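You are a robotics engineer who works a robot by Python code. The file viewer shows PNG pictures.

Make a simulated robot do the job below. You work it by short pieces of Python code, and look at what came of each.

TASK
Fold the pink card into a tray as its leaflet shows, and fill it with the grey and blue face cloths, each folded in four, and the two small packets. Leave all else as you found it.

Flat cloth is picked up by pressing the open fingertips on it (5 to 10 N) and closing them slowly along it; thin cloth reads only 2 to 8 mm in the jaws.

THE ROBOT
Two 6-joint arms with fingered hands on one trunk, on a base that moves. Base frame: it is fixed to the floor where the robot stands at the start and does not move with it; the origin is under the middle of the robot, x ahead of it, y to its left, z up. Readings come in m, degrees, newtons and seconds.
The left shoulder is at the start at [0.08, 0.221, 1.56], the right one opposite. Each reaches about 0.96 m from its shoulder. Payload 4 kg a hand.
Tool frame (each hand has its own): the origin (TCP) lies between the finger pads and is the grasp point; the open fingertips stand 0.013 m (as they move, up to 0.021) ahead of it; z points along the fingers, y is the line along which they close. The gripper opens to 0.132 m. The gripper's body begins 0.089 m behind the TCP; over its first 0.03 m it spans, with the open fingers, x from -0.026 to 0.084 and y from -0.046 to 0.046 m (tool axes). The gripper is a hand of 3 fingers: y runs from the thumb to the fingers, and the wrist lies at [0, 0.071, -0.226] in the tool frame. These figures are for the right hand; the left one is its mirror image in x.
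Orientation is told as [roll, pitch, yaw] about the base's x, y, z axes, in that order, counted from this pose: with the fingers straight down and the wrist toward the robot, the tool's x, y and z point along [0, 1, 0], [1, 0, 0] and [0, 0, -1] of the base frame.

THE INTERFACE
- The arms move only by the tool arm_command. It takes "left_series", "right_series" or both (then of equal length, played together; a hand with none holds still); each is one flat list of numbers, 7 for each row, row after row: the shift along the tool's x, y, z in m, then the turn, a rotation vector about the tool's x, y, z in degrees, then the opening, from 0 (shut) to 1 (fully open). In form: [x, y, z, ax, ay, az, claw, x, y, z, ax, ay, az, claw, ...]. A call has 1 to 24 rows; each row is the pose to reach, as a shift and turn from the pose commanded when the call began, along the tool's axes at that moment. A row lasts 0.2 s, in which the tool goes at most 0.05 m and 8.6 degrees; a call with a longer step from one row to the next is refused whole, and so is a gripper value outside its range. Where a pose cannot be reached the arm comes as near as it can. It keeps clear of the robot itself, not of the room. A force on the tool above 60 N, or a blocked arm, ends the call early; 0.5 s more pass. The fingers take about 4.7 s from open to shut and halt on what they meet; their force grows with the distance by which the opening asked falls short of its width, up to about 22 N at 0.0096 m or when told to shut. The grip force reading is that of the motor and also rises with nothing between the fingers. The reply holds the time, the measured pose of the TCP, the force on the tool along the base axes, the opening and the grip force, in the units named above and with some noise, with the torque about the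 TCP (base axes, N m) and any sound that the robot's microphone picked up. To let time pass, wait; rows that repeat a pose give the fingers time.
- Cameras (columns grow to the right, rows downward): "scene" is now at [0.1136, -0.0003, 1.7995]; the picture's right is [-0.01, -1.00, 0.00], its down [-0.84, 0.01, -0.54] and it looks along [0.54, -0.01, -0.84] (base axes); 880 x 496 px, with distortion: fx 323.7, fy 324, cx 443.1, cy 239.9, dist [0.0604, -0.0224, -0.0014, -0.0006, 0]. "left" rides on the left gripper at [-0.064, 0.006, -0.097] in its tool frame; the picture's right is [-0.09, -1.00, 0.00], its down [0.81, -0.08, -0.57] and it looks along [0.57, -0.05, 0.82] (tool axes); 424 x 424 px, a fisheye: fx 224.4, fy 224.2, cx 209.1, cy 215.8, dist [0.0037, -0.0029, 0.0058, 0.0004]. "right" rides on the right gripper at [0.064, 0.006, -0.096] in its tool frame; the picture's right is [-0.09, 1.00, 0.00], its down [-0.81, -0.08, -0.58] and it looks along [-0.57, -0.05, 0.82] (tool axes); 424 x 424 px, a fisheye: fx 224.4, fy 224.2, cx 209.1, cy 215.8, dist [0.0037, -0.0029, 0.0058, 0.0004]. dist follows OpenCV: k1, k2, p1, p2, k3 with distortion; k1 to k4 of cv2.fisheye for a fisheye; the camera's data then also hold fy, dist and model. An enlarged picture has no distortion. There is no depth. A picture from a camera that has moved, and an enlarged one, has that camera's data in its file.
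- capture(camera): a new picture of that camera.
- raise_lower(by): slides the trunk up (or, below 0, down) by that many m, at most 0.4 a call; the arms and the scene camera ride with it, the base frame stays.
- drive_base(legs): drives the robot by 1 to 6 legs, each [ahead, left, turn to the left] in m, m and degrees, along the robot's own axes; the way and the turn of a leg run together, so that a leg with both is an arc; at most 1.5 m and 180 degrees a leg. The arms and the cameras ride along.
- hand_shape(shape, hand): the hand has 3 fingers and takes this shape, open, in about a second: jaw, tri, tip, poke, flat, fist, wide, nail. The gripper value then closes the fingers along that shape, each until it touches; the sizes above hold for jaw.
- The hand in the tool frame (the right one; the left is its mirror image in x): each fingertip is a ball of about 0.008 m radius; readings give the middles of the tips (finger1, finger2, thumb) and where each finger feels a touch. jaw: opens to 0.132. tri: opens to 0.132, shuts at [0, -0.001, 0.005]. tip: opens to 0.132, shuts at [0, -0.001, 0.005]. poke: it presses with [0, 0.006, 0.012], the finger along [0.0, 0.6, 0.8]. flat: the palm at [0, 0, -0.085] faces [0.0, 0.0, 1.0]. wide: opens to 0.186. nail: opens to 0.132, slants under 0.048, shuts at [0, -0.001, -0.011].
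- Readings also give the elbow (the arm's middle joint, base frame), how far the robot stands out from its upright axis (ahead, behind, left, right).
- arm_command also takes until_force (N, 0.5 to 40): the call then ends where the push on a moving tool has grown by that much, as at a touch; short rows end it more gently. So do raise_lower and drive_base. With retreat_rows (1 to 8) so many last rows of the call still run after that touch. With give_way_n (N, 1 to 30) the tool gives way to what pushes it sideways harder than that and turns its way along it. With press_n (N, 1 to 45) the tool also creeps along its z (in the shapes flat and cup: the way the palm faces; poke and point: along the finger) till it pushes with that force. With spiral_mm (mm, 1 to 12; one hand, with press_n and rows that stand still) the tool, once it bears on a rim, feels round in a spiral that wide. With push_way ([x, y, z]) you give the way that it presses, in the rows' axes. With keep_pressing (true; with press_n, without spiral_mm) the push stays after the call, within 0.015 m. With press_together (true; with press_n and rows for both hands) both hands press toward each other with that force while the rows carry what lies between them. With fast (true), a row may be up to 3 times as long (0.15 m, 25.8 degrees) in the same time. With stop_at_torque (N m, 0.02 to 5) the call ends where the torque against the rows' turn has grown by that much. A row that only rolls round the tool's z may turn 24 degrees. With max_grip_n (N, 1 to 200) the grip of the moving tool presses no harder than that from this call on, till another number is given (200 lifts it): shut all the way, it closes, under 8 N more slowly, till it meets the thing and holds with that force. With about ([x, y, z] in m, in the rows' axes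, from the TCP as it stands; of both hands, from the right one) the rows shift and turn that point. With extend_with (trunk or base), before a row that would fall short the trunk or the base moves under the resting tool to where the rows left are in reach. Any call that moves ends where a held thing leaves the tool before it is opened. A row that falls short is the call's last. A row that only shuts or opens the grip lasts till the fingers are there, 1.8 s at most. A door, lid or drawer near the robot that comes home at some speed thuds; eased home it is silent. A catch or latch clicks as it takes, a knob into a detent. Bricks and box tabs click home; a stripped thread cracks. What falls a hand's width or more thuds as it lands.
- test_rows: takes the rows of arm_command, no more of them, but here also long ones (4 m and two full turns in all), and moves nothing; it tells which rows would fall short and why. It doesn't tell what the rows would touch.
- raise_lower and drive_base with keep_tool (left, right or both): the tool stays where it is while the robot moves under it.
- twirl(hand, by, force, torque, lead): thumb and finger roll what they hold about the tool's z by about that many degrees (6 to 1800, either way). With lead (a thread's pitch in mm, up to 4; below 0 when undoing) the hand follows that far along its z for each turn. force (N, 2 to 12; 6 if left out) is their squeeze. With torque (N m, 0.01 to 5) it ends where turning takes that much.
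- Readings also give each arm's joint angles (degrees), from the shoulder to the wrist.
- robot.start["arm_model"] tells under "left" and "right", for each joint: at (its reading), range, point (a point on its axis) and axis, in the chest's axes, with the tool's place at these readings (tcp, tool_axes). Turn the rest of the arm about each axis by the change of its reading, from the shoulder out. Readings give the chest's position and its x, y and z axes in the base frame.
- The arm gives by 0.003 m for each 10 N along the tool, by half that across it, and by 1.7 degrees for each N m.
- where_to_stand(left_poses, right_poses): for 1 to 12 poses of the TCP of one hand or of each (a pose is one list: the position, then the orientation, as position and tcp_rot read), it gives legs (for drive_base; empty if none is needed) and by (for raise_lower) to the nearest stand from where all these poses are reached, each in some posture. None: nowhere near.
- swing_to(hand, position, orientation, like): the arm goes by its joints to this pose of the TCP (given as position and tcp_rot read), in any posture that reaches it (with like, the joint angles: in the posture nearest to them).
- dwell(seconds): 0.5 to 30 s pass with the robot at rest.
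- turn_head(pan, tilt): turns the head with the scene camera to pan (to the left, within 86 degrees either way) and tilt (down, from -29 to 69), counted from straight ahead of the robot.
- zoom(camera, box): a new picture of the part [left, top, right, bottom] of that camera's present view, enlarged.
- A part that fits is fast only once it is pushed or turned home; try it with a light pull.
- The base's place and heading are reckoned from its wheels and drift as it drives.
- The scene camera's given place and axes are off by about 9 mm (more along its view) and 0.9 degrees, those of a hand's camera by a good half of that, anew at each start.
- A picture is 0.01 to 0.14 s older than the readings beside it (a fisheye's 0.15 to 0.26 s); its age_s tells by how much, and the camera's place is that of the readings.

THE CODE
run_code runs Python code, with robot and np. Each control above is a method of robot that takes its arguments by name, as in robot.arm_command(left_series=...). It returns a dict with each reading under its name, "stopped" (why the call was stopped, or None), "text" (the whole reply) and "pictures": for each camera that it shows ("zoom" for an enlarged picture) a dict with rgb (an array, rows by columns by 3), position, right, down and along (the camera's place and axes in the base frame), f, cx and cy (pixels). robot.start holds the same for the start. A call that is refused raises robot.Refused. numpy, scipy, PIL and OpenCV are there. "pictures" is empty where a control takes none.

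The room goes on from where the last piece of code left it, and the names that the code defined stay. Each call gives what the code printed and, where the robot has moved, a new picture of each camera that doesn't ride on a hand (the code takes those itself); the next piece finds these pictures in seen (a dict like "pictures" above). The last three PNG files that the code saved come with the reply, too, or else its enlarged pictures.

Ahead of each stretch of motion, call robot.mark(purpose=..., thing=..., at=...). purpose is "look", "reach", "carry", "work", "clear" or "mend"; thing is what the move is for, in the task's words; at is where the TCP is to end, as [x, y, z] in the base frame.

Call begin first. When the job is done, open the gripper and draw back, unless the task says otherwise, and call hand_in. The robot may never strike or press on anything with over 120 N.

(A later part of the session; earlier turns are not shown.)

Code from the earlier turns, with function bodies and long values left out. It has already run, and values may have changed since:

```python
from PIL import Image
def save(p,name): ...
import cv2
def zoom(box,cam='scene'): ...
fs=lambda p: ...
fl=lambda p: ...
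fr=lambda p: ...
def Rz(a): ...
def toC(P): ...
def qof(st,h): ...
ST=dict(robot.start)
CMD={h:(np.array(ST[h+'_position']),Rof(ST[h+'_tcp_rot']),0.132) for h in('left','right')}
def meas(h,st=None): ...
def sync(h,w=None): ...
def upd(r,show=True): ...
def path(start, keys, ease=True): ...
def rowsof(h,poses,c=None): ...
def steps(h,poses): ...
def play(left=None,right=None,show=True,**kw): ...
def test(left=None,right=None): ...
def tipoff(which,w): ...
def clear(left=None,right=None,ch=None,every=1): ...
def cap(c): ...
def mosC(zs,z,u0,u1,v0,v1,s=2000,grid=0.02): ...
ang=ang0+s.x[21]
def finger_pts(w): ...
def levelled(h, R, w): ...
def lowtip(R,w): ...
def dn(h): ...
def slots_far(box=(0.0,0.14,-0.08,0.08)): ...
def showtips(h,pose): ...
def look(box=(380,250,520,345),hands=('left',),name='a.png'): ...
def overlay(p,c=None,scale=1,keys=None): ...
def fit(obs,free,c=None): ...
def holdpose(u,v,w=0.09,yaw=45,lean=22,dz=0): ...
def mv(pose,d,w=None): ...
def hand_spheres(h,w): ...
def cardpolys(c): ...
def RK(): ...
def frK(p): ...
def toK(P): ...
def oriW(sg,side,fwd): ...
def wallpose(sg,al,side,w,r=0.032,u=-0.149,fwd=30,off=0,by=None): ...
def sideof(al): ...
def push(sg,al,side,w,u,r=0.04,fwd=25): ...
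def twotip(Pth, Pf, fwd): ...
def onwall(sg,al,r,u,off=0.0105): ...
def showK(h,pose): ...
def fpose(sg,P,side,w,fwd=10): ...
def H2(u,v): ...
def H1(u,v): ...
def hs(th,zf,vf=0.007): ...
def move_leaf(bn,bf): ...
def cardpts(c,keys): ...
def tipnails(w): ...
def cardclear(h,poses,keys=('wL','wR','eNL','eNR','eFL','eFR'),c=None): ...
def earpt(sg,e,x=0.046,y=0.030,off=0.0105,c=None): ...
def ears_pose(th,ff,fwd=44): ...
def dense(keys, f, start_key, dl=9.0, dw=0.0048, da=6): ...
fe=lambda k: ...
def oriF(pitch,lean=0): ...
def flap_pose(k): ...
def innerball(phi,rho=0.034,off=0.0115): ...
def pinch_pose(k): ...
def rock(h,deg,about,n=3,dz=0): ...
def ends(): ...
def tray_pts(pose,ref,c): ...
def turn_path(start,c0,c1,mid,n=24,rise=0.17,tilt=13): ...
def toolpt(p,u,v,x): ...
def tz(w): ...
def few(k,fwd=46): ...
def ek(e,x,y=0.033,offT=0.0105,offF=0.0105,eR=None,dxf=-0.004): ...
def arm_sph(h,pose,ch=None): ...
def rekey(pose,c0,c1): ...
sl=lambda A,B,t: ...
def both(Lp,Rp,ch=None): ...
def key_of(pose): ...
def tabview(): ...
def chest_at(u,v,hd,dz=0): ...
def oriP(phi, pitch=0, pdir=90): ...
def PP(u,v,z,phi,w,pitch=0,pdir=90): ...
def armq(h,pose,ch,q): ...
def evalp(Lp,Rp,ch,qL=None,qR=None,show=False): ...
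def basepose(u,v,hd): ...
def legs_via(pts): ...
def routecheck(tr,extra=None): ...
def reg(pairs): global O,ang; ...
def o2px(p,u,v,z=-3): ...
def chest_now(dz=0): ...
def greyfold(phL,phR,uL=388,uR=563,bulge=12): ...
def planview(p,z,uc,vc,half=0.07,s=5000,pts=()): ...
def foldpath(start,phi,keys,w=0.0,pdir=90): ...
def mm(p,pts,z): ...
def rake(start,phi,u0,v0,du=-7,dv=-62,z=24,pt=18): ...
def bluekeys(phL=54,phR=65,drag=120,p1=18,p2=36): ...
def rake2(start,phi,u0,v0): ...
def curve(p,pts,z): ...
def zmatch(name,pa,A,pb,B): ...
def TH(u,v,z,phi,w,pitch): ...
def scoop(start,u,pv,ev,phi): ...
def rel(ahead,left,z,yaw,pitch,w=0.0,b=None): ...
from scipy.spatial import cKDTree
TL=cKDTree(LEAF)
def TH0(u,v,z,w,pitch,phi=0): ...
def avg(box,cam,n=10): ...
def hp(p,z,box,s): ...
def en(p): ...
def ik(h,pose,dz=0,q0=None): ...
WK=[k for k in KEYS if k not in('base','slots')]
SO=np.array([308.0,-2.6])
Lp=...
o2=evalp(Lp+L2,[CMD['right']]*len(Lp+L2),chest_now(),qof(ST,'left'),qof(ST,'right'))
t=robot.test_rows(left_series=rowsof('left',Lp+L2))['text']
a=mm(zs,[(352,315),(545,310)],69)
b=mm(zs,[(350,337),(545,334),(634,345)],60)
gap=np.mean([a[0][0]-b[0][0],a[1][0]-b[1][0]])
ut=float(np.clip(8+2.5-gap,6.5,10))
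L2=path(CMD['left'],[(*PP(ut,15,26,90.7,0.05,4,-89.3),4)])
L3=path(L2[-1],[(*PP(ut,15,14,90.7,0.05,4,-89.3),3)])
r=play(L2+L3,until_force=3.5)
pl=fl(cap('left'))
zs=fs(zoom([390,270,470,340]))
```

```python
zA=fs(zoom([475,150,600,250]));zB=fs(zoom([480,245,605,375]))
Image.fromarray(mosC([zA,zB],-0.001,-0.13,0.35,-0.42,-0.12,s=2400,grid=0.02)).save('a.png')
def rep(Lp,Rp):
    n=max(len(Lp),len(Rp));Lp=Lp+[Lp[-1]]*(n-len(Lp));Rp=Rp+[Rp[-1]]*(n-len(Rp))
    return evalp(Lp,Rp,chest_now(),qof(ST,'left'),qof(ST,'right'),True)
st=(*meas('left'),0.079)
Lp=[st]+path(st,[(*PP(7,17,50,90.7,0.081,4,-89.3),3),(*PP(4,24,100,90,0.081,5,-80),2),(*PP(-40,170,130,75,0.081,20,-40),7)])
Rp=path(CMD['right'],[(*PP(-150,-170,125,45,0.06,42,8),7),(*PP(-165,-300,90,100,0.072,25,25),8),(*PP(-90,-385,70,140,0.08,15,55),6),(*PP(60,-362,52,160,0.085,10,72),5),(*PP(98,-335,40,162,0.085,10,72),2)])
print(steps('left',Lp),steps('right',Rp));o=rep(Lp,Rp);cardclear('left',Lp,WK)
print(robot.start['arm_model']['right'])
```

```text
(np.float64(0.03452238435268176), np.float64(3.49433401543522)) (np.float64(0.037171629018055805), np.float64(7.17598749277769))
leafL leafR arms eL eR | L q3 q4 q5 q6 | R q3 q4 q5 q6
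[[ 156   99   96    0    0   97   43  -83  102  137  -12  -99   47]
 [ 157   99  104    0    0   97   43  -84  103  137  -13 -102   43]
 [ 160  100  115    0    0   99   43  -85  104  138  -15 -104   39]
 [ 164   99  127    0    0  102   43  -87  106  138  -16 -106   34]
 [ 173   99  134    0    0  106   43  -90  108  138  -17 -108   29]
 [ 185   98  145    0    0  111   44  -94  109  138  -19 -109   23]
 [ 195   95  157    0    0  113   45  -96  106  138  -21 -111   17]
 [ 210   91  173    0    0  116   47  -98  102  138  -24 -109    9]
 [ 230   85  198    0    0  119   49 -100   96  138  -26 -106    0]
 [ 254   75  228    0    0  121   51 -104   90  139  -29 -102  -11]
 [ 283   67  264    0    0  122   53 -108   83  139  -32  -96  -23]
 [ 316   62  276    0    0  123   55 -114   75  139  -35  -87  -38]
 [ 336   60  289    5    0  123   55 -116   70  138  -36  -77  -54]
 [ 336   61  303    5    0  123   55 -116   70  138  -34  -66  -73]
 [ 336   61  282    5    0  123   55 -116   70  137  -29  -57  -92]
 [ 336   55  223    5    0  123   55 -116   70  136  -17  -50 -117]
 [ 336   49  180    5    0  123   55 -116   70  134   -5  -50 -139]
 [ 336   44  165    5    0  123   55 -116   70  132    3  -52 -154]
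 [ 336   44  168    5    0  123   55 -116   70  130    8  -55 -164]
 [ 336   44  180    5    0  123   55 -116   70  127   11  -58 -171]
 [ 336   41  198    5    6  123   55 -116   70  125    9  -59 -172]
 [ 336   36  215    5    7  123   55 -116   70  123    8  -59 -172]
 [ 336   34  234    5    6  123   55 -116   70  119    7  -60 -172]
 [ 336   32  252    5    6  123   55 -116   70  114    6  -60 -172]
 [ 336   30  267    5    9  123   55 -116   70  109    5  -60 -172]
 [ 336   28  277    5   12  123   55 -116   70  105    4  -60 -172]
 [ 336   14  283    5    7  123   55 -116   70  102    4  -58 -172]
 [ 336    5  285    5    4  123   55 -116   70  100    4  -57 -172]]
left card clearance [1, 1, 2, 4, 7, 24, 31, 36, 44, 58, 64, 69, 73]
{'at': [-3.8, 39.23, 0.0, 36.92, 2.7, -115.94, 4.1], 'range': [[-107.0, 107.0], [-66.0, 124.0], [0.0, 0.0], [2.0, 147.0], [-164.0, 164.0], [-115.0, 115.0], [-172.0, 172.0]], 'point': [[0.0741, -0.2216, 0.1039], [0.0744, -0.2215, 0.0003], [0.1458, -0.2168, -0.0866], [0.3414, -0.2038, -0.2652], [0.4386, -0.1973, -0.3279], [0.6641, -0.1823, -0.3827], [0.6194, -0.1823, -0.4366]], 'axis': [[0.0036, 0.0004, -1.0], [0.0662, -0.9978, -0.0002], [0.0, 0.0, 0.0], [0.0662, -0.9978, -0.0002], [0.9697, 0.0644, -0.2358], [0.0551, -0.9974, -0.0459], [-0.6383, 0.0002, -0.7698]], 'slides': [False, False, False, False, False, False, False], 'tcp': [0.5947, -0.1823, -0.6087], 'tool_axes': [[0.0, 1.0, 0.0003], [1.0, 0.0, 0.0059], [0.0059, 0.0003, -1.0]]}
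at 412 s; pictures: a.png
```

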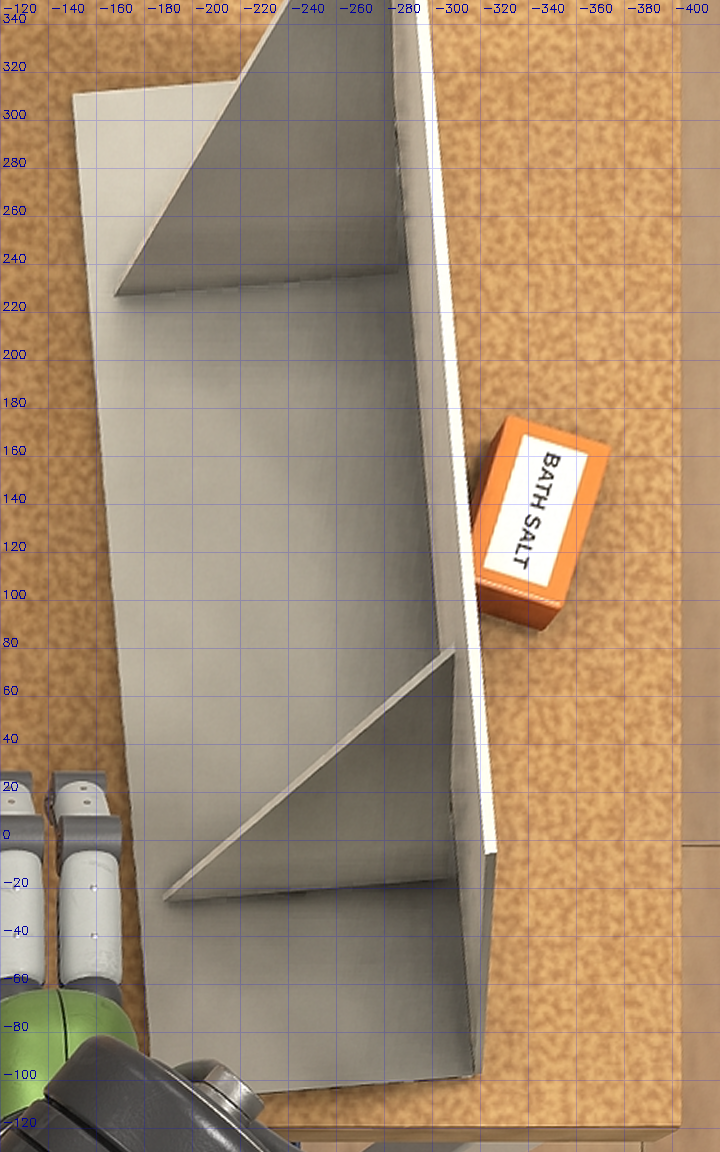

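```python
st=(CMD['left'][0]+Rz(ang)@np.array([0.0005,0.001,0.002]),CMD['left'][1],0.078)
robot.mark(purpose="clear",thing="soap packet",at=[float(x) for x in st[0]+[0,0,0.05]])
r=play([(CMD['left'][0],CMD['left'][1],0.078)])
pl=fl(cap('left'));Image.fromarray(cv2.resize(pl['rgb'],None,fx=2,fy=2,interpolation=cv2.INTER_CUBIC)).save('b.png')
if ST['left_gripper_width']>0.072:
    r=upd(robot.raise_lower(by=0.06))
    sync('left',0.078);sync('right',0.05)
    zs=fs(zoom([390,260,470,330]));save(zs,'a.png')
```

```text
t=413.4 stopped=None
 left C[ 5.2 15.9 19.8] w=0.0767 F[ 0.1 -0.3  0.1] g=0.0 q=[-14.  -4.  98.  43. -83. 102.]
 right C[ -79.4 -110.   164.9] w=0.0490 F[ 0.3 -0.4  0.9] g=0.0 q=[-53. -29. 137. -12. -98.  51.]
  | left_mean force: [0.2, -0.08, 0.58]
  | right_mean force: [0.26, -0.72, 0.86]
  | left joints allow a turn about the tool's z of: [50.0, -60.0]
  | stops so far: 1
t=414.8 stopped=None
 left C[ 5.1 16.3 79.2] w=0.0770 F[ 0.7 -1.2  0.3] g=0.0 q=[-14.  -4.  98.  43. -83. 102.]
 right C[ -79.3 -110.   224.3] w=0.0490 F[-0.  -0.3  0.9] g=0.0 q=[-52. -29. 136. -12. -98.  51.]
  | stops so far: 1
at 415 s; pictures: scene, b.png, a.png
```

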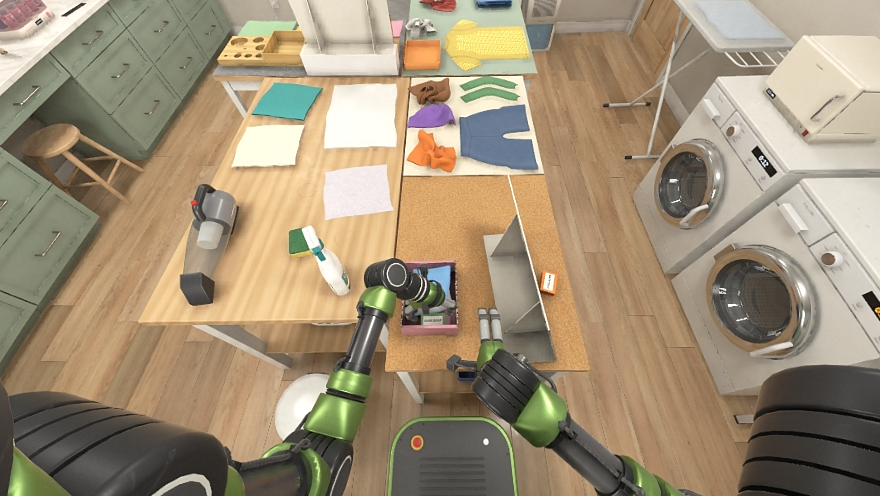

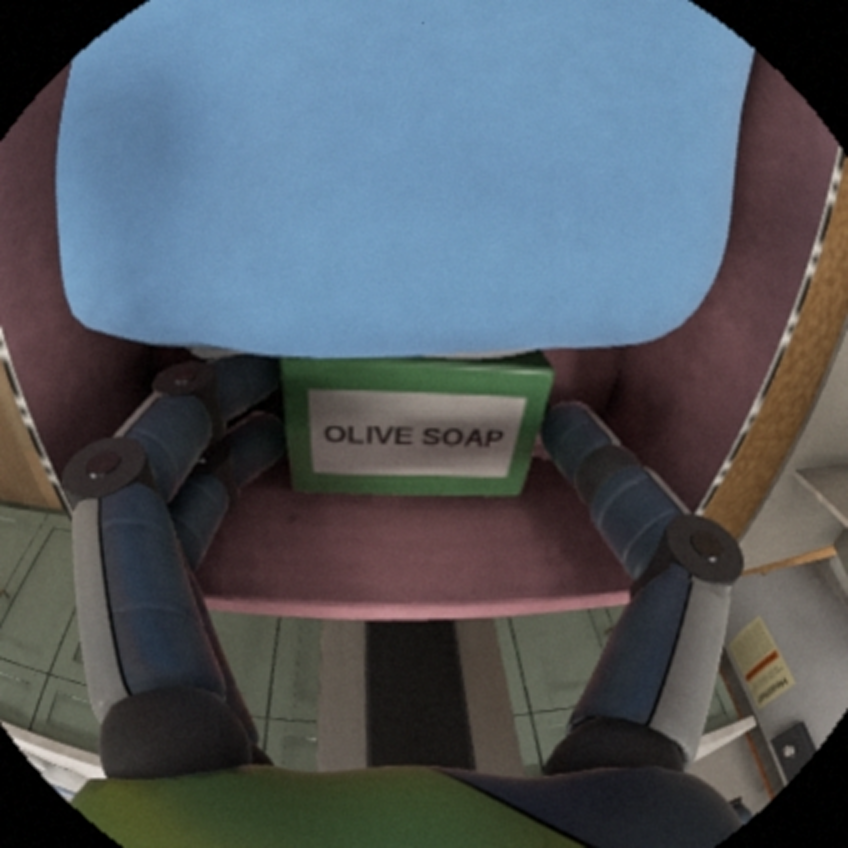

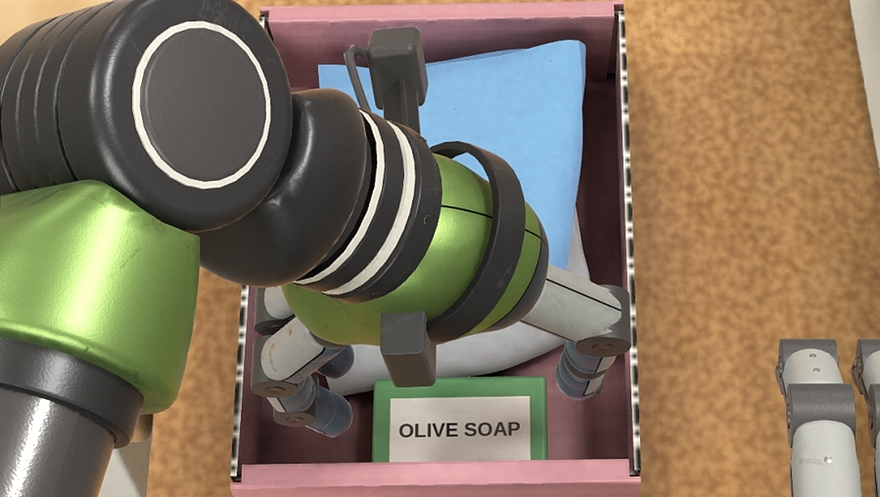

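```python
Lp=path(CMD['left'],[(*PP(-4,40,105,90,0.078,7,-70),3),(*PP(-90,190,130,80,0.078,20,-30),7)])
Rp=path(CMD['right'],[(*PP(-150,-165,150,42,0.06,42,8),7),(*PP(-165,-300,95,95,0.072,25,25),7),(*PP(-80,-385,70,135,0.08,14,50),6),(*PP(90,-345,44,154,0.085,8,64),5)])
print(steps('left',Lp),steps('right',Rp));o=rep(Lp,Rp);cardclear('left',Lp,WK)
clear(Lp,Rp,every=3)
showtips('right',Rp[-1])
LEAF1=move_leaf([-0.102,-0.274],[0.318,-0.288]);TL1=cKDTree(LEAF1)
for nm,p,T in [('touch',PP(95,-331,40,154,0.085,8,64),TL),('end',PP(95,-301,40,154,0.085,8,64),TL1),('above',PP(127,-336,44,162,0.085,3,72),TL1),('grasp',PP(127,-336,11,162,0.085,3,72),TL1)]:
    A,q,e=armq('right',p,chest_now(),o[-1,9:][[0,0,0,1,2,3]]*[0,0,1,1,1,1]+[8,5,0,0,0,0]);d=T.query(toC(A[:,:3]))[0]-A[:,3];ii=np.argsort(d)[:60]
    print(nm,round(e,1),q.round(),[( (toC(A[i,:3])*1000).round().astype(int).tolist(),int(d[i]*1000)) for i in ii[:3]], 'high',[( (toC(A[i,:3])*1000).round().astype(int).tolist(),int(d[i]*1000)) for i in ii if toC(A[i,:3])[2]>0.13][:1])
```

```text
(np.float64(0.036029899193003055), np.float64(2.9342969751122854)) (np.float64(0.04489911287498717), np.float64(7.957991383694688))
leafL leafR arms eL eR | L q3 q4 q5 q6 | R q3 q4 q5 q6
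[[ 177   92   95    0    0   99   44  -84  102  136  -12  -99   48]
 [ 188   94  107    0    0  102   44  -86  101  135  -13 -100   45]
 [ 201   94  118    0    0  104   46  -88  100  135  -14 -101   41]
 [ 215   94  129    0    0  107   46  -89   96  134  -15 -103   37]
 [ 233   95  145    0    0  111   47  -91   91  134  -16 -104   32]
 [ 255   96  166    0    0  114   48  -94   86  133  -17 -104   27]
 [ 280   95  191    0    0  116   49  -97   79  132  -19 -105   21]
 [ 309   91  220    0    0  119   50 -102   71  132  -21 -104   13]
 [ 342   84  220    0    0  120   50 -108   62  131  -24 -100    2]
 [ 361   73  226    0    0  120   49 -112   56  131  -28  -95  -10]
 [ 361   66  245    0    0  120   49 -112   56  130  -32  -87  -26]
 [ 361   63  266    0    0  120   49 -112   56  129  -34  -76  -44]
 [ 361   60  264    0    0  120   49 -112   56  128  -34  -65  -64]
 [ 361   56  234    0    0  120   49 -112   56  127  -32  -55  -83]
 [ 361   50  174    0    0  120   49 -112   56  126  -22  -47 -107]
 [ 361   43  139    0    0  120   49 -112   56  124  -12  -45 -128]
 [ 361   38  130    0    0  120   49 -112   56  122   -4  -45 -143]
 [ 361   37  137    0    0  120   49 -112   56  119    1  -47 -154]
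 [ 361   38  151    0    0  120   49 -112   56  117    4  -48 -162]
 [ 361   35  166    0    0  120   49 -112   56  114    5  -48 -166]
 [ 361   32  184    0    0  120   49 -112   56  111    3  -49 -166]
 [ 361   28  205    0    0  120   49 -112   56  107    1  -49 -165]
 [ 361   22  226    0    0  120   49 -112   56  102   -1  -49 -164]
 [ 361   15  247    0    0  120   49 -112   56   96   -2  -49 -163]
 [ 361    9  259    0    0  120   49 -112   56   91   -3  -48 -163]]
left card clearance [9, 18, 26, 31, 40, 55, 63, 72, 87, 100]
i | L leaf table spray ikerr q5 | R leaf table spray ikerr q5 | hands
[[   0  177   73  103    0  -84   92  183  362    0  -99   95]
 [   3  215   98   92    0  -89   94  153  390    0 -103  129]
 [   6  280  113  111    0  -97   95  134  422    0 -105  191]
 [   9  361  130  115    0 -112   73  116  472    0  -95  236]
 [  12  361  130  115    0 -112   60   97  531    0  -65  274]
 [  15  361  130  115    0 -112   43   76  580    0  -45  159]
 [  18  361  130  115    0 -112   38   67  600    0  -48  171]
 [  21  361  130  115    0 -112   28   51  582    0  -49  225]
 [  24  361  130  115    0 -112    9   37  537    0  -48  279]]
[array([ 136., -367.,   44.]), array([  39., -333.,   42.]), array([  49., -312.,   45.])]
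touch 0.0 [  12.   -2.   90.   -5.  -48. -160.] [([54, -298, 41], -3), ([53, -298, 48], -1), ([52, -299, 55], 0)] high [([-117, -303, 287], 20)]
end 0.0 [   7.   -3.   91.   -9.  -48. -154.] [([54, -268, 41], -4), ([53, -268, 48], -3), ([52, -269, 55], 0)] high [([104, -281, 174], 36)]
above 0.0 [  10.    3.   85.   -4.  -49. -169.] [([82, -309, 44], 33), ([81, -309, 51], 34), ([80, -309, 58], 36)] high [([137, -304, 175], 57)]
grasp 0.0 [  10.    4.   78.   -5.  -43. -168.] [([82, -309, 11], 22), ([81, -309, 18], 24), ([80, -309, 25], 26)] high [([137, -304, 142], 47)]
at 415 s; pictures: none, as the robot has not moved
```

```python
Rp=path(CMD['right'],[(*PP(-150,-165,150,42,0.06,42,8),7),(*PP(-165,-300,95,95,0.072,25,25),7),(*PP(-70,-385,70,133,0.08,14,50),5),(*PP(92,-347,43,154,0.085,8,64),5)])
Lq=Lp+[Lp[-1]]*(len(Rp)-len(Lp));print(steps('right',Rp))
o=evalp(Lq,Rp,chest_now(),qof(ST,'left'),qof(ST,'right'));print(o[:,1].round(),o[:,2].min())
t=robot.test_rows(left_series=rowsof('left',Lq),right_series=rowsof('right',Rp))['text'];print(t)
if 'would fall short' not in t and steps('right',Rp)[1]<8.6 and steps('right',Rp)[0]<0.05:
    robot.mark(purpose="mend",thing="leaflet",at=[float(x) for x in Rp[-1][0]])
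    r=play(Lq,Rp)
    pr=fr(cap('right'));Image.fromarray(cv2.resize(pr['rgb'],None,fx=2,fy=2,interpolation=cv2.INTER_CUBIC)).save('b.png')
    Image.fromarray(np.hstack([planview(pr,0.0,0.09,-0.33,0.09,4000,[]),planview(pr,0.021,0.09,-0.33,0.09,4000,[])])).save('a.png')
```

```text
(np.float64(0.041113739621763214), np.float64(8.116962455931306))
[92. 94. 94. 94. 95. 96. 95. 91. 84. 74. 66. 63. 61. 56. 47. 36. 31. 34. 35. 32. 28. 23. 15. 11.] 94.93155027677305
right hand would fall short: row 15, 16, 17, 18, 19, 20, 21, 22, 23, 24 (row 15: the arm would meet the robot's body; short by 0.022 m and 7.0 degrees; another posture of the arm reaches the last pose; with extend_with the robot looks for a place from which the rows are in reach)
left fingertips at the last pose, as now bent (base frame): [[0.652, 0.659, 0.971], [0.63, 0.666, 0.964], [0.607, 0.574, 0.979]]
right fingertips at the last pose, as now bent (base frame): [[0.679, 0.07, 0.885], [0.693, 0.089, 0.888], [0.741, 0.04, 0.887]]
at 415 s; pictures: scene
```

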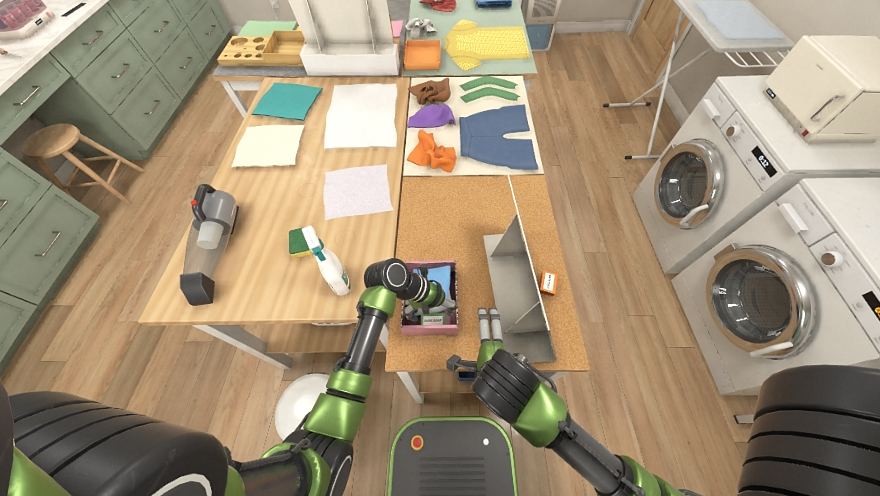

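```python
Rp=path(CMD['right'],[(*PP(20,-140,320,35,0.06,52,0),5),(*PP(95,-245,345,75,0.07,42,5),6),(*PP(115,-345,275,110,0.08,26,20),5),(*PP(100,-360,140,138,0.085,14,45),4),(*PP(92,-347,43,154,0.085,8,64),4)])
Lq=Lp+[Lp[-1]]*(len(Rp)-len(Lp));print(steps('right',Rp))
o=rep(Lq,Rp)
t=robot.test_rows(left_series=rowsof('left',Lq),right_series=rowsof('right',Rp))['text'];print(t)
```

```text
(np.float64(0.039571772786661505), np.float64(7.864882256176203))
leafL leafR arms eL eR | L q3 q4 q5 q6 | R q3 q4 q5 q6
[[ 177   84   91    0    0   99   44  -84  102  137  -13 -103   43]
 [ 188   82   98    0    0  102   44  -86  101  139  -17 -112   31]
 [ 201   79  116    0    5  104   46  -88  100  139  -21 -116   19]
 [ 215   63  132    0   15  107   46  -89   96  140  -26 -116    7]
 [ 233   49  144    0   19  111   47  -91   91  140  -31 -116   -4]
 [ 255   36  170    0   19  114   48  -94   86  139  -34 -116  -16]
 [ 280   25  211    0   16  116   49  -97   79  138  -38 -116  -28]
 [ 309   23  263    0   11  119   50 -102   71  138  -40 -116  -40]
 [ 342   36  259    0    3  120   50 -108   62  137  -42 -116  -52]
 [ 361   57  249    0    0  120   49 -112   56  136  -43 -113  -62]
 [ 361   53  251    0    0  120   49 -112   56  136  -43 -109  -71]
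 [ 361   46  255    0    0  120   49 -112   56  135  -40 -105  -82]
 [ 361   45  258    0    0  120   49 -112   56  133  -35  -99  -91]
 [ 361   55  262    0    0  120   49 -112   56  131  -30  -93 -100]
 [ 361   68  264    0    0  120   49 -112   56  127  -26  -88 -109]
 [ 361   70  265    0    0  120   49 -112   56  124  -23  -83 -117]
 [ 361   65  263    0    0  120   49 -112   56  121  -19  -78 -124]
 [ 361   58  260    0    0  120   49 -112   56  116  -15  -71 -132]
 [ 361   50  258    0    0  120   49 -112   56  110  -11  -65 -141]
 [ 361   43  258    0    0  120   49 -112   56  105   -8  -61 -148]
 [ 361   35  258    0    0  120   49 -112   56  101   -7  -57 -152]
 [ 361   26  258    0    0  120   49 -112   56   97   -5  -53 -157]
 [ 361   17  259    0    0  120   49 -112   56   93   -4  -50 -161]
 [ 361   11  260    0    0  120   49 -112   56   91   -3  -48 -163]]
right hand would fall short: row 3, 4, 5, 6, 7, 8, 9, 10, 11 (row 3: joint 5 at its end (1 is at the shoulder); short by 0.012 m and 3.0 degrees; another posture of the arm reaches the last pose; with extend_with the robot looks for a place from which the rows are in reach)
left fingertips at the last pose, as now bent (base frame): [[0.652, 0.659, 0.971], [0.63, 0.666, 0.964], [0.607, 0.574, 0.979]]
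right fingertips at the last pose, as now bent (base frame): [[0.679, 0.07, 0.885], [0.693, 0.089, 0.888], [0.741, 0.04, 0.887]]
at 415 s; pictures: scene
```

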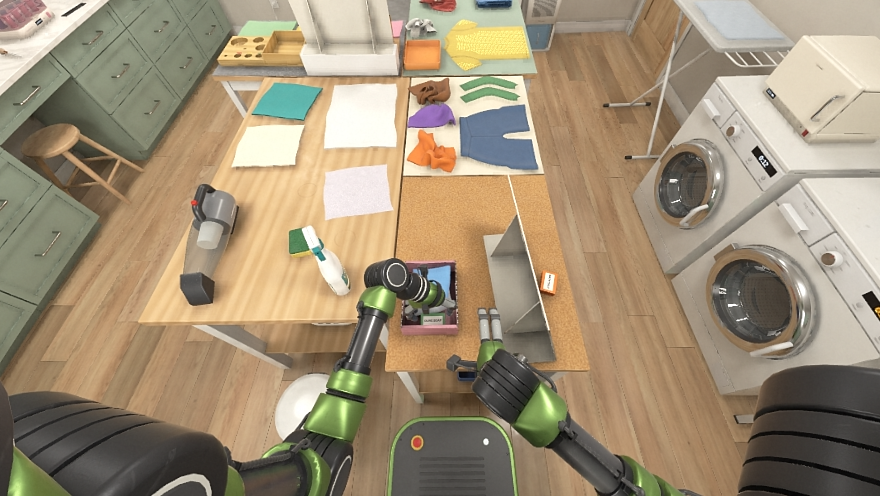

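```python
Rp=path(CMD['right'],[(*PP(20,-132,328,33,0.06,60,3),5),(*PP(97,-238,360,75,0.07,48,10),6),(*PP(118,-350,288,110,0.08,30,22),5),(*PP(100,-362,145,138,0.085,16,45),4),(*PP(92,-347,43,154,0.085,8,64),4)])
Lq=Lp+[Lp[-1]]*(len(Rp)-len(Lp));s=steps('right',Rp);print(s)
o=evalp(Lq,Rp,chest_now(),qof(ST,'left'),qof(ST,'right'));print(o[:,1].round(),o[:,2].min(),o[:,11].round())
t=robot.test_rows(left_series=rowsof('left',Lq),right_series=rowsof('right',Rp))['text'];print(t)
if 'would fall short' not in t and s[1]<8.6 and s[0]<0.05 and o[:-3,1].min()>25:
    robot.mark(purpose="mend",thing="leaflet",at=[float(x) for x in Rp[-1][0]])
    r=play(Lq,Rp)
    pr=fr(cap('right'));Image.fromarray(cv2.resize(pr['rgb'],None,fx=2,fy=2,interpolation=cv2.INTER_CUBIC)).save('b.png')
    Image.fromarray(np.hstack([planview(pr,0.0,0.09,-0.33,0.09,4000,[]),planview(pr,0.021,0.09,-0.33,0.09,4000,[])])).save('a.png')
```

```text
(np.float64(0.04204965432980277), np.float64(8.045337542842393))
[85. 84. 84. 70. 57. 45. 37. 33. 41. 59. 72. 63. 58. 65. 77. 79. 73. 63. 54. 46. 37. 27. 17. 11.] 91.1592689339167 [-102. -108. -113. -116. -116. -116. -115. -114. -112. -109. -105. -101.  -96.  -91.  -86.  -82.  -76.  -70.  -65.  -60.  -56.  -53.  -50.  -48.]
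every row is in reach
left fingertips at the last pose, as now bent (base frame): [[0.652, 0.659, 0.971], [0.63, 0.666, 0.964], [0.607, 0.574, 0.979]]
right fingertips at the last pose, as now bent (base frame): [[0.679, 0.07, 0.885], [0.693, 0.089, 0.888], [0.741, 0.04, 0.887]]
t=420.8 stopped=None
 left C[-91.1 190.3 135. ] w=0.0770 F[ 0.3 -0.9  0.4] g=0.0 q=[  30.  -24.  121.   49. -112.   56.]
 right C[  91.2 -347.4   48.9] w=0.0848 F[-0.9 -0.2  0.1] g=0.0 q=[  14.   -3.   92.   -2.  -48. -164.]
  | left joints allow a turn about the tool's z of: [0.0, 0.0]
  | right joints allow a turn about the tool's z of: [130.0, 0.0]
  | stops so far: 1
at 421 s; pictures: scene, b.png, a.png
```

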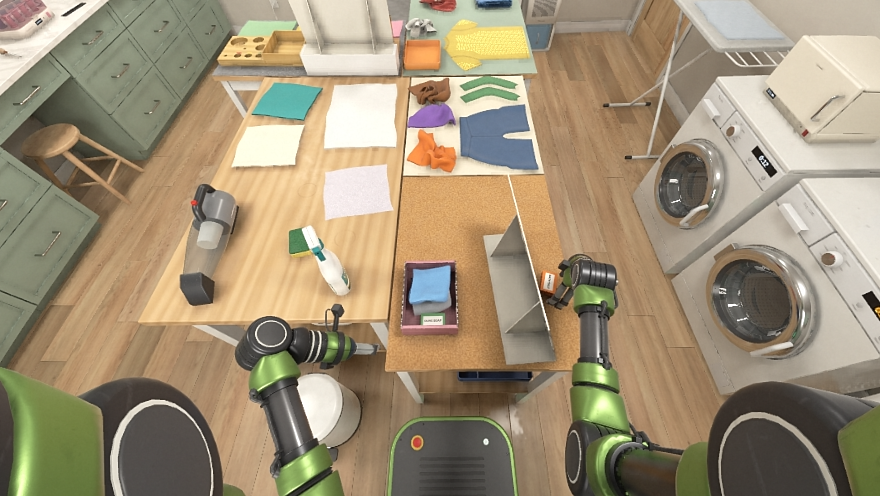

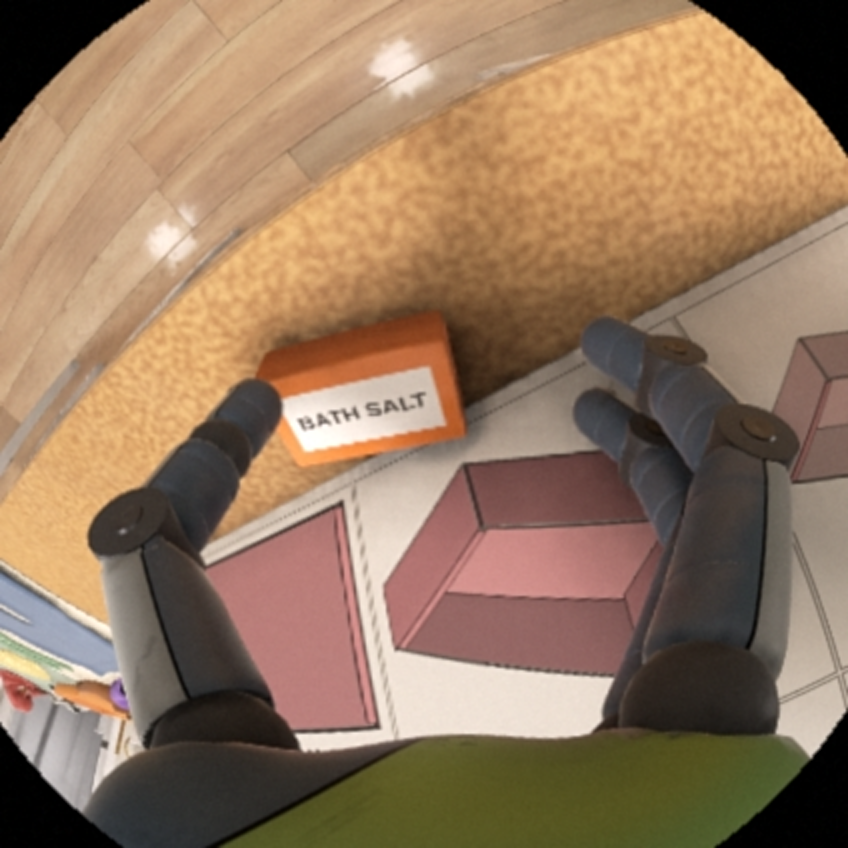

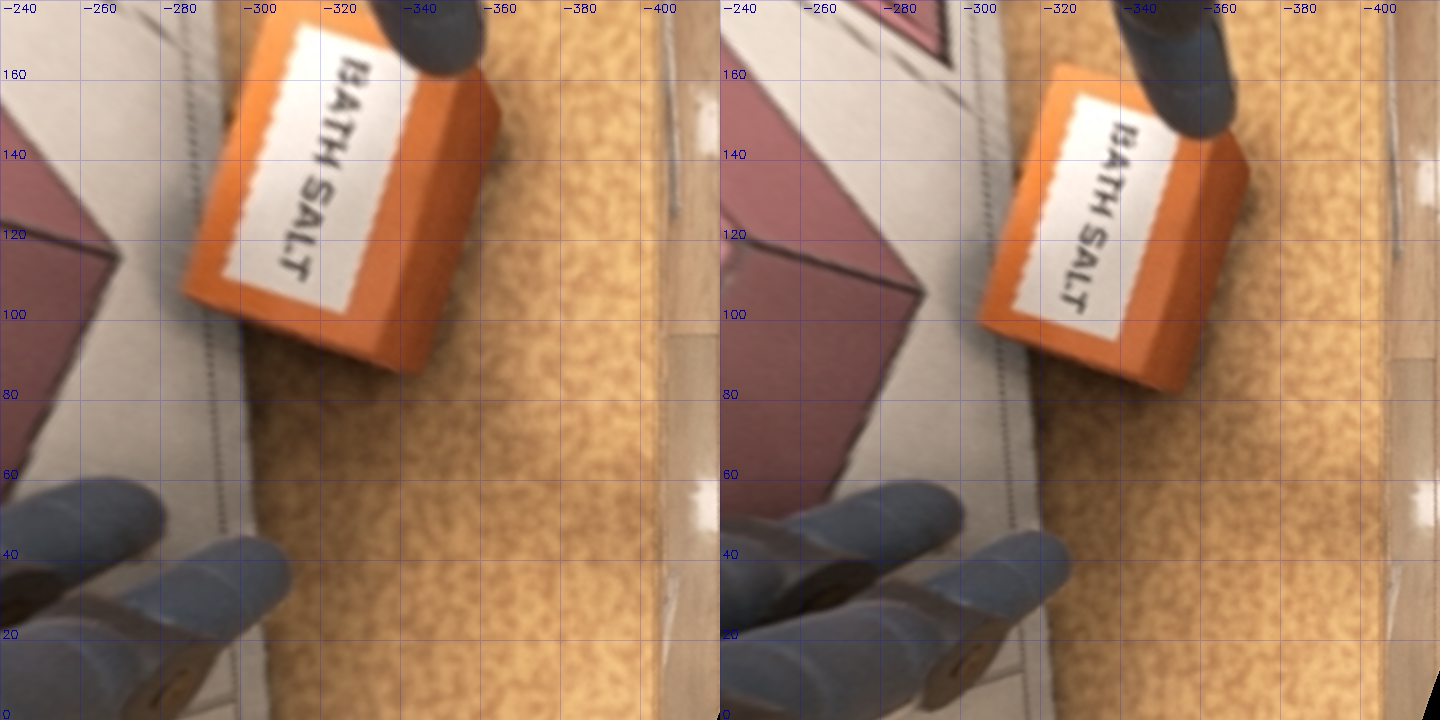

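```python
Rp=path(CMD['right'],[(*PP(95,-303,41,154,0.085,8,64),6)])
robot.mark(purpose="mend",thing="leaflet",at=[float(x) for x in Rp[-1][0]])
r=play(None,Rp,until_force=8)
if not r['stopped']:
    R2=path(CMD['right'],[(*PP(124,-333,42,163,0.087,2,73),4)])
    robot.mark(purpose="reach",thing="bath salt packet",at=[float(x) for x in PP(124,-333,12,163,0.087,2,73)[0]])
    r=play(None,R2)
pr=fr(cap('right'));Image.fromarray(cv2.resize(pr['rgb'],None,fx=2,fy=2,interpolation=cv2.INTER_CUBIC)).save('b.png')
zA=fs(zoom([465,160,590,260]));zB=fs(zoom([470,250,595,380]))
Image.fromarray(mosC([zA,zB],-0.001,-0.13,0.35,-0.42,-0.10,s=2400,grid=0.02)).save('a.png')
g=PP(124,-333,12,163,0.087,2,73);tp=[g[0]+g[1]@tipoff(k,0.087) for k in('thumb','f+','f-')]
Image.fromarray(planview(pr,0.021,0.125,-0.335,0.07,5000,tp)).save('c.png')
```

```text
t=423.2 stopped=None
 left C[-91.1 190.4 135. ] w=0.0770 F[ 0.3 -0.9  0.5] g=0.0 q=[  30.  -24.  121.   49. -112.   56.]
 right C[  94.1 -303.3   47. ] w=0.0858 F[-0.2 -0.8  0.1] g=0.1 q=[   7.   -4.   92.   -8.  -49. -155.]
  | right_touch: [-, [-0.0161, 0.0531, 0.0139], -]
  | right joints allow a turn about the tool's z of: [120.0, -10.0]
  | stops so far: 1
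t=424.5 stopped=None
 left C[-91.3 190.3 135.1] w=0.0770 F[ 0.  -0.8  0.6] g=0.1 q=[  30.  -24.  121.   49. -112.   56.]
 right C[ 123.5 -332.6   48.1] w=0.0875 F[-0.9 -0.2  0. ] g=0.0 q=[  10.    2.   86.   -5.  -49. -169.]
  | right joints allow a turn about the tool's z of: [140.0, 0.0]
  | stops so far: 1
at 424 s; pictures: scene, b.png, a.png, c.png
```

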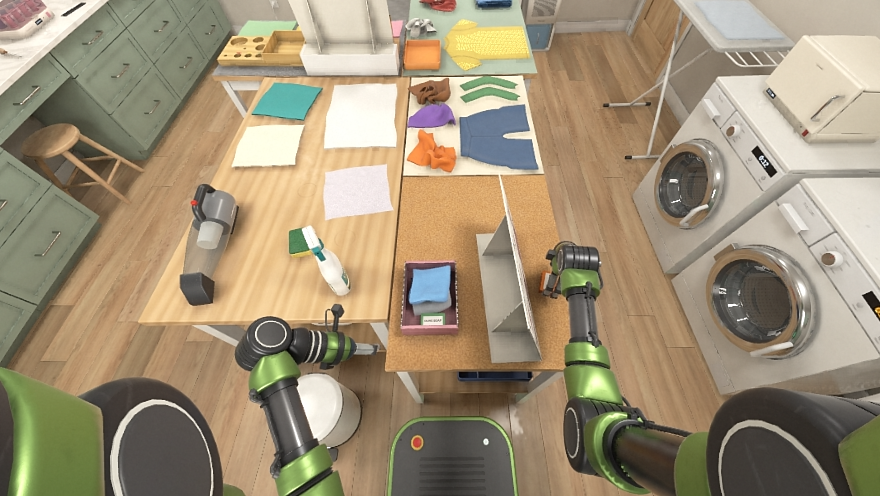

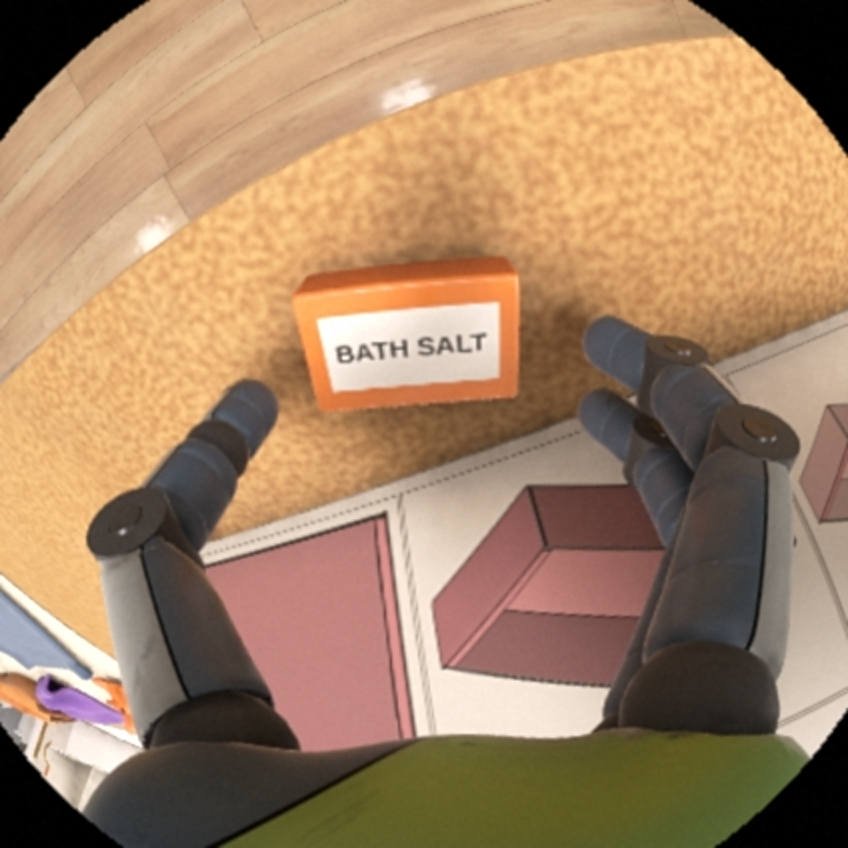

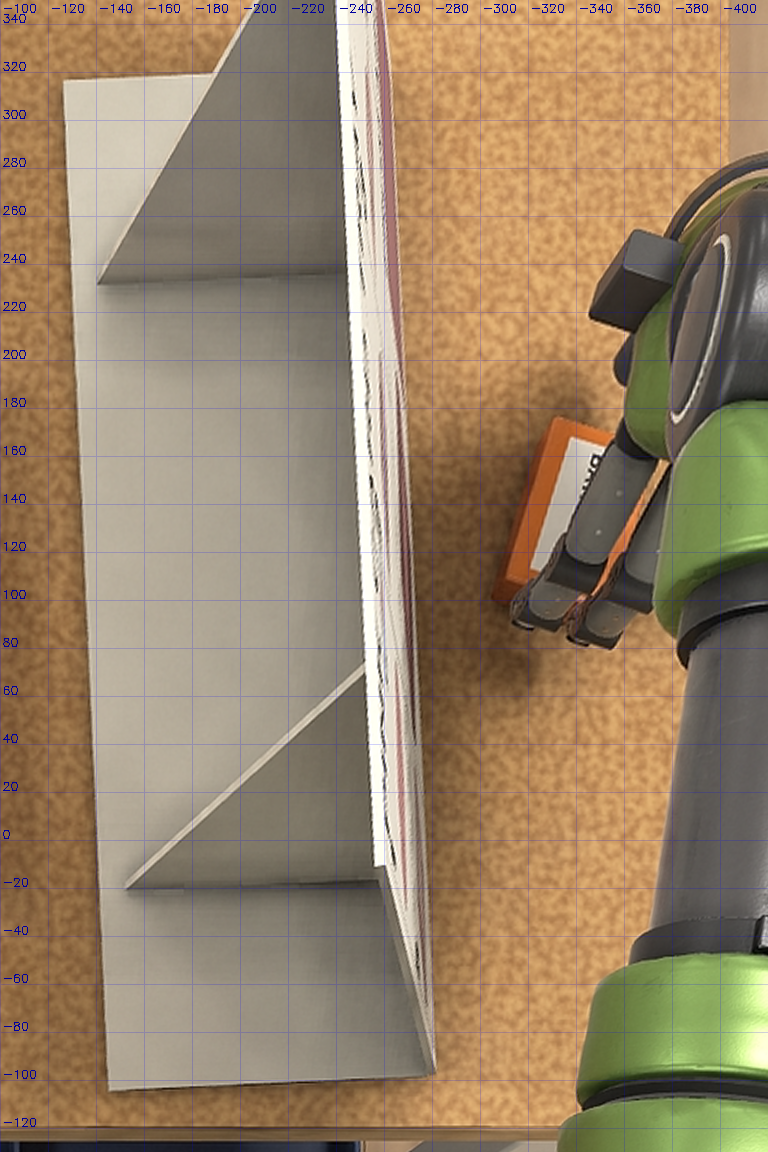

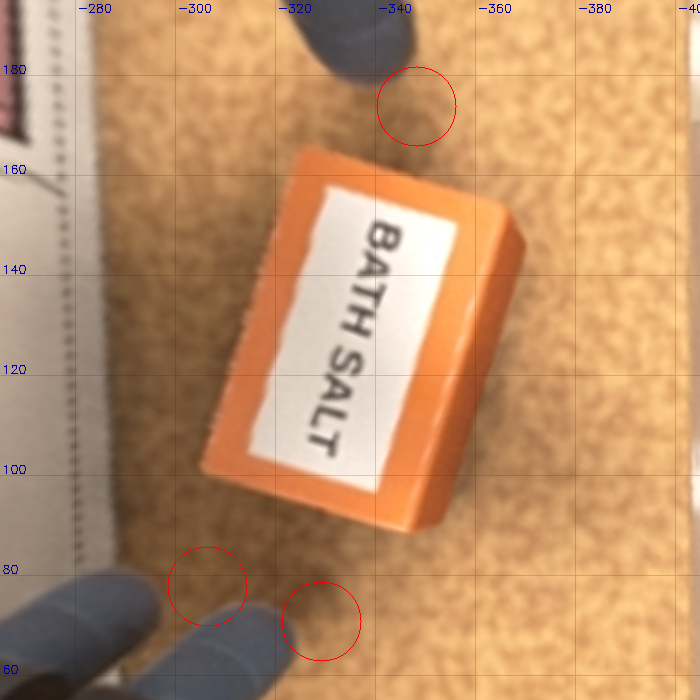

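```python
LEAF=move_leaf([-0.097,-0.281],[0.322,-0.262]);TL=cKDTree(LEAF)
R2=path(CMD['right'],[(*PP(128,-333.2,10.5,163,0.083,2,73),3)])
robot.mark(purpose="reach",thing="bath salt packet",at=[float(x) for x in R2[-1][0]])
r=play(None,R2)
if not r['stopped']:
    r=play(None,[(CMD['right'][0],CMD['right'][1],0.05)]*2,max_grip_n=8)
    print(ST['right_fingertips'])
    pr=fr(cap('right'));Image.fromarray(cv2.resize(pr['rgb'],None,fx=2,fy=2,interpolation=cv2.INTER_CUBIC)).save('b.png')
zs=fs(zoom([398,255,468,340]));save(zs,'a.png')
Image.fromarray(mosC([zs],0.024,-0.04,0.08,-0.06,0.11,s=5000,grid=0.01)).save('c.png')
Rp=path(CMD['right'],[(*PP(126,-345,130,155,0.05,8,55),4),(*PP(122,-330,290,135,0.05,22,28),5),(*PP(110,-215,365,112,0.05,38,15),5),(*PP(65,-70,290,97,0.05,34,15),5),(*PP(16,10,150,91,0.05,16,10),5)])
R3=path(Rp[-1],[(*PP(9,15,88,90.7,0.05,7,0.7),3),(*PP(7,15,39,90.7,0.05,2,0.7),4)])
print(steps('right',Rp));o=rep([CMD['left']],Rp+R3);cardclear('right',[(P,R,0.067) for P,R,w in R3],WK)
test(None,Rp+R3)
```

```text
t=425.6 stopped=None
 left C[-91.2 190.3 135.1] w=0.0770 F[ 0.5 -1.   0.7] g=0.1 q=[  30.  -24.  121.   49. -112.   56.]
 right C[ 127.4 -333.1   16.2] w=0.0835 F[-0.8 -0.   1.1] g=0.1 q=[  10.    4.   79.   -5.  -43. -168.]
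  | right joints allow a turn about the tool's z of: [340.0, 0.0]
  | stops so far: 1
t=426.8 stopped=None
 left C[-91.2 190.3 135.1] w=0.0770 F[ 0.2 -1.   0.5] g=0.0 q=[  30.  -24.  121.   49. -112.   56.]
 right C[ 127.4 -333.1   16.1] w=0.0650 F[-0.6 -0.3  1.1] g=8.4 q=[  10.    4.   79.   -5.  -43. -168.]
  | left_mean force: [0.22, -1.11, 0.61]
  | right_mean force: [-0.78, 0.01, 1.03]
  | right_touch: [[0.0123, 0.035, 0.0045], [-0.0123, 0.0344, 0.0044], [0.0, -0.0353, 0.0042]]
  | right joints allow a turn about the tool's z of: [340.0, 0.0]
  | stops so far: 1
[[0.0123, 0.041, 0.005], [-0.0115, 0.041, 0.005], [0.0005, -0.0418, 0.0044]]
(np.float64(0.039210451158052495), np.float64(5.686983801118177))
leafL leafR arms eL eR | L q3 q4 q5 q6 | R q3 q4 q5 q6
[[ 328   41  278    0    0  120   49 -112   56   82   -5  -45 -168]
 [ 328   53  275    0    0  120   49 -112   56   88   -4  -50 -167]
 [ 328   65  274    0    0  120   49 -112   56   94   -4  -55 -166]
 [ 328   73  273    0    0  120   49 -112   56   99   -3  -59 -164]
 [ 328   80  271    0    0  120   49 -112   56  105   -4  -63 -160]
 [ 328   88  270    0    0  120   49 -112   56  111   -5  -67 -156]
 [ 328   95  270    0    0  120   49 -112   56  117   -7  -71 -151]
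 [ 328  101  270    0    0  120   49 -112   56  122   -9  -75 -146]
 [ 328  105  270    0    0  120   49 -112   56  125  -12  -78 -141]
 [ 328  101  268    0    0  120   49 -112   56  129  -15  -80 -134]
 [ 328   89  265    0    0  120   49 -112   56  132  -20  -83 -127]
 [ 328   78  260    0    0  120   49 -112   56  135  -26  -87 -118]
 [ 328   65  255    0    0  120   49 -112   56  137  -33  -90 -110]
 [ 328   59  250    0    0  120   49 -112   56  137  -40  -92 -101]
 [ 328   59  246    0    0  120   49 -112   56  135  -44  -97  -96]
 [ 328   49  242    0    0  120   49 -112   56  133  -48 -102  -89]
 [ 328   40  237    0    0  120   49 -112   56  130  -50 -105  -82]
 [ 328   46  232    0    0  120   49 -112   56  126  -51 -109  -75]
 [ 328   58  218    0    0  120   49 -112   56  122  -51 -112  -69]
 [ 328   71  191    0    0  120   49 -112   56  117  -50 -115  -66]
 [ 328   89  166    0    4  120   49 -112   56  111  -48 -116  -63]
 [ 328   86  145    0    8  120   49 -112   56  106  -45 -116  -58]
 [ 328   84  120    0   10  120   49 -112   56   99  -42 -116  -54]
 [ 328   83  103    0   10  120   49 -112   56   95  -40 -116  -52]
 [ 328   80   91    0    8  120   49 -112   56   92  -39 -116  -51]
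 [ 328   78   74    0    4  120   49 -112   56   85  -37 -116  -50]
 [ 328   75   62    0    0  120   49 -112   56   79  -35 -116  -50]
 [ 328   73   57    0    0  120   49 -112   56   75  -33 -114  -49]
 [ 328   70   54    0    0  120   49 -112   56   71  -32 -112  -48]
 [ 328   68   54    0    0  120   49 -112   56   68  -31 -111  -48]
 [ 328   67   54    0    0  120   49 -112   56   66  -30 -110  -48]]
right card clearance [64, 39, 20, 9, 5, 4, 2]
right [0.039 5.687]
right hand would fall short: row 16, 17, 18, 19, 20, 21, 22 (row 16: joint 5 at its end (1 is at the shoulder); short by 0.022 m and 3.0 degrees; another posture of the arm reaches the last pose; with extend_with the robot looks for a place from which the rows are in reach)
right fingertips at the last pose, as now bent (base frame): [[0.684, 0.474, 0.882], [0.708, 0.47, 0.883], [0.683, 0.39, 0.884]]
at 427 s; pictures: scene, b.png, a.png, c.png
```

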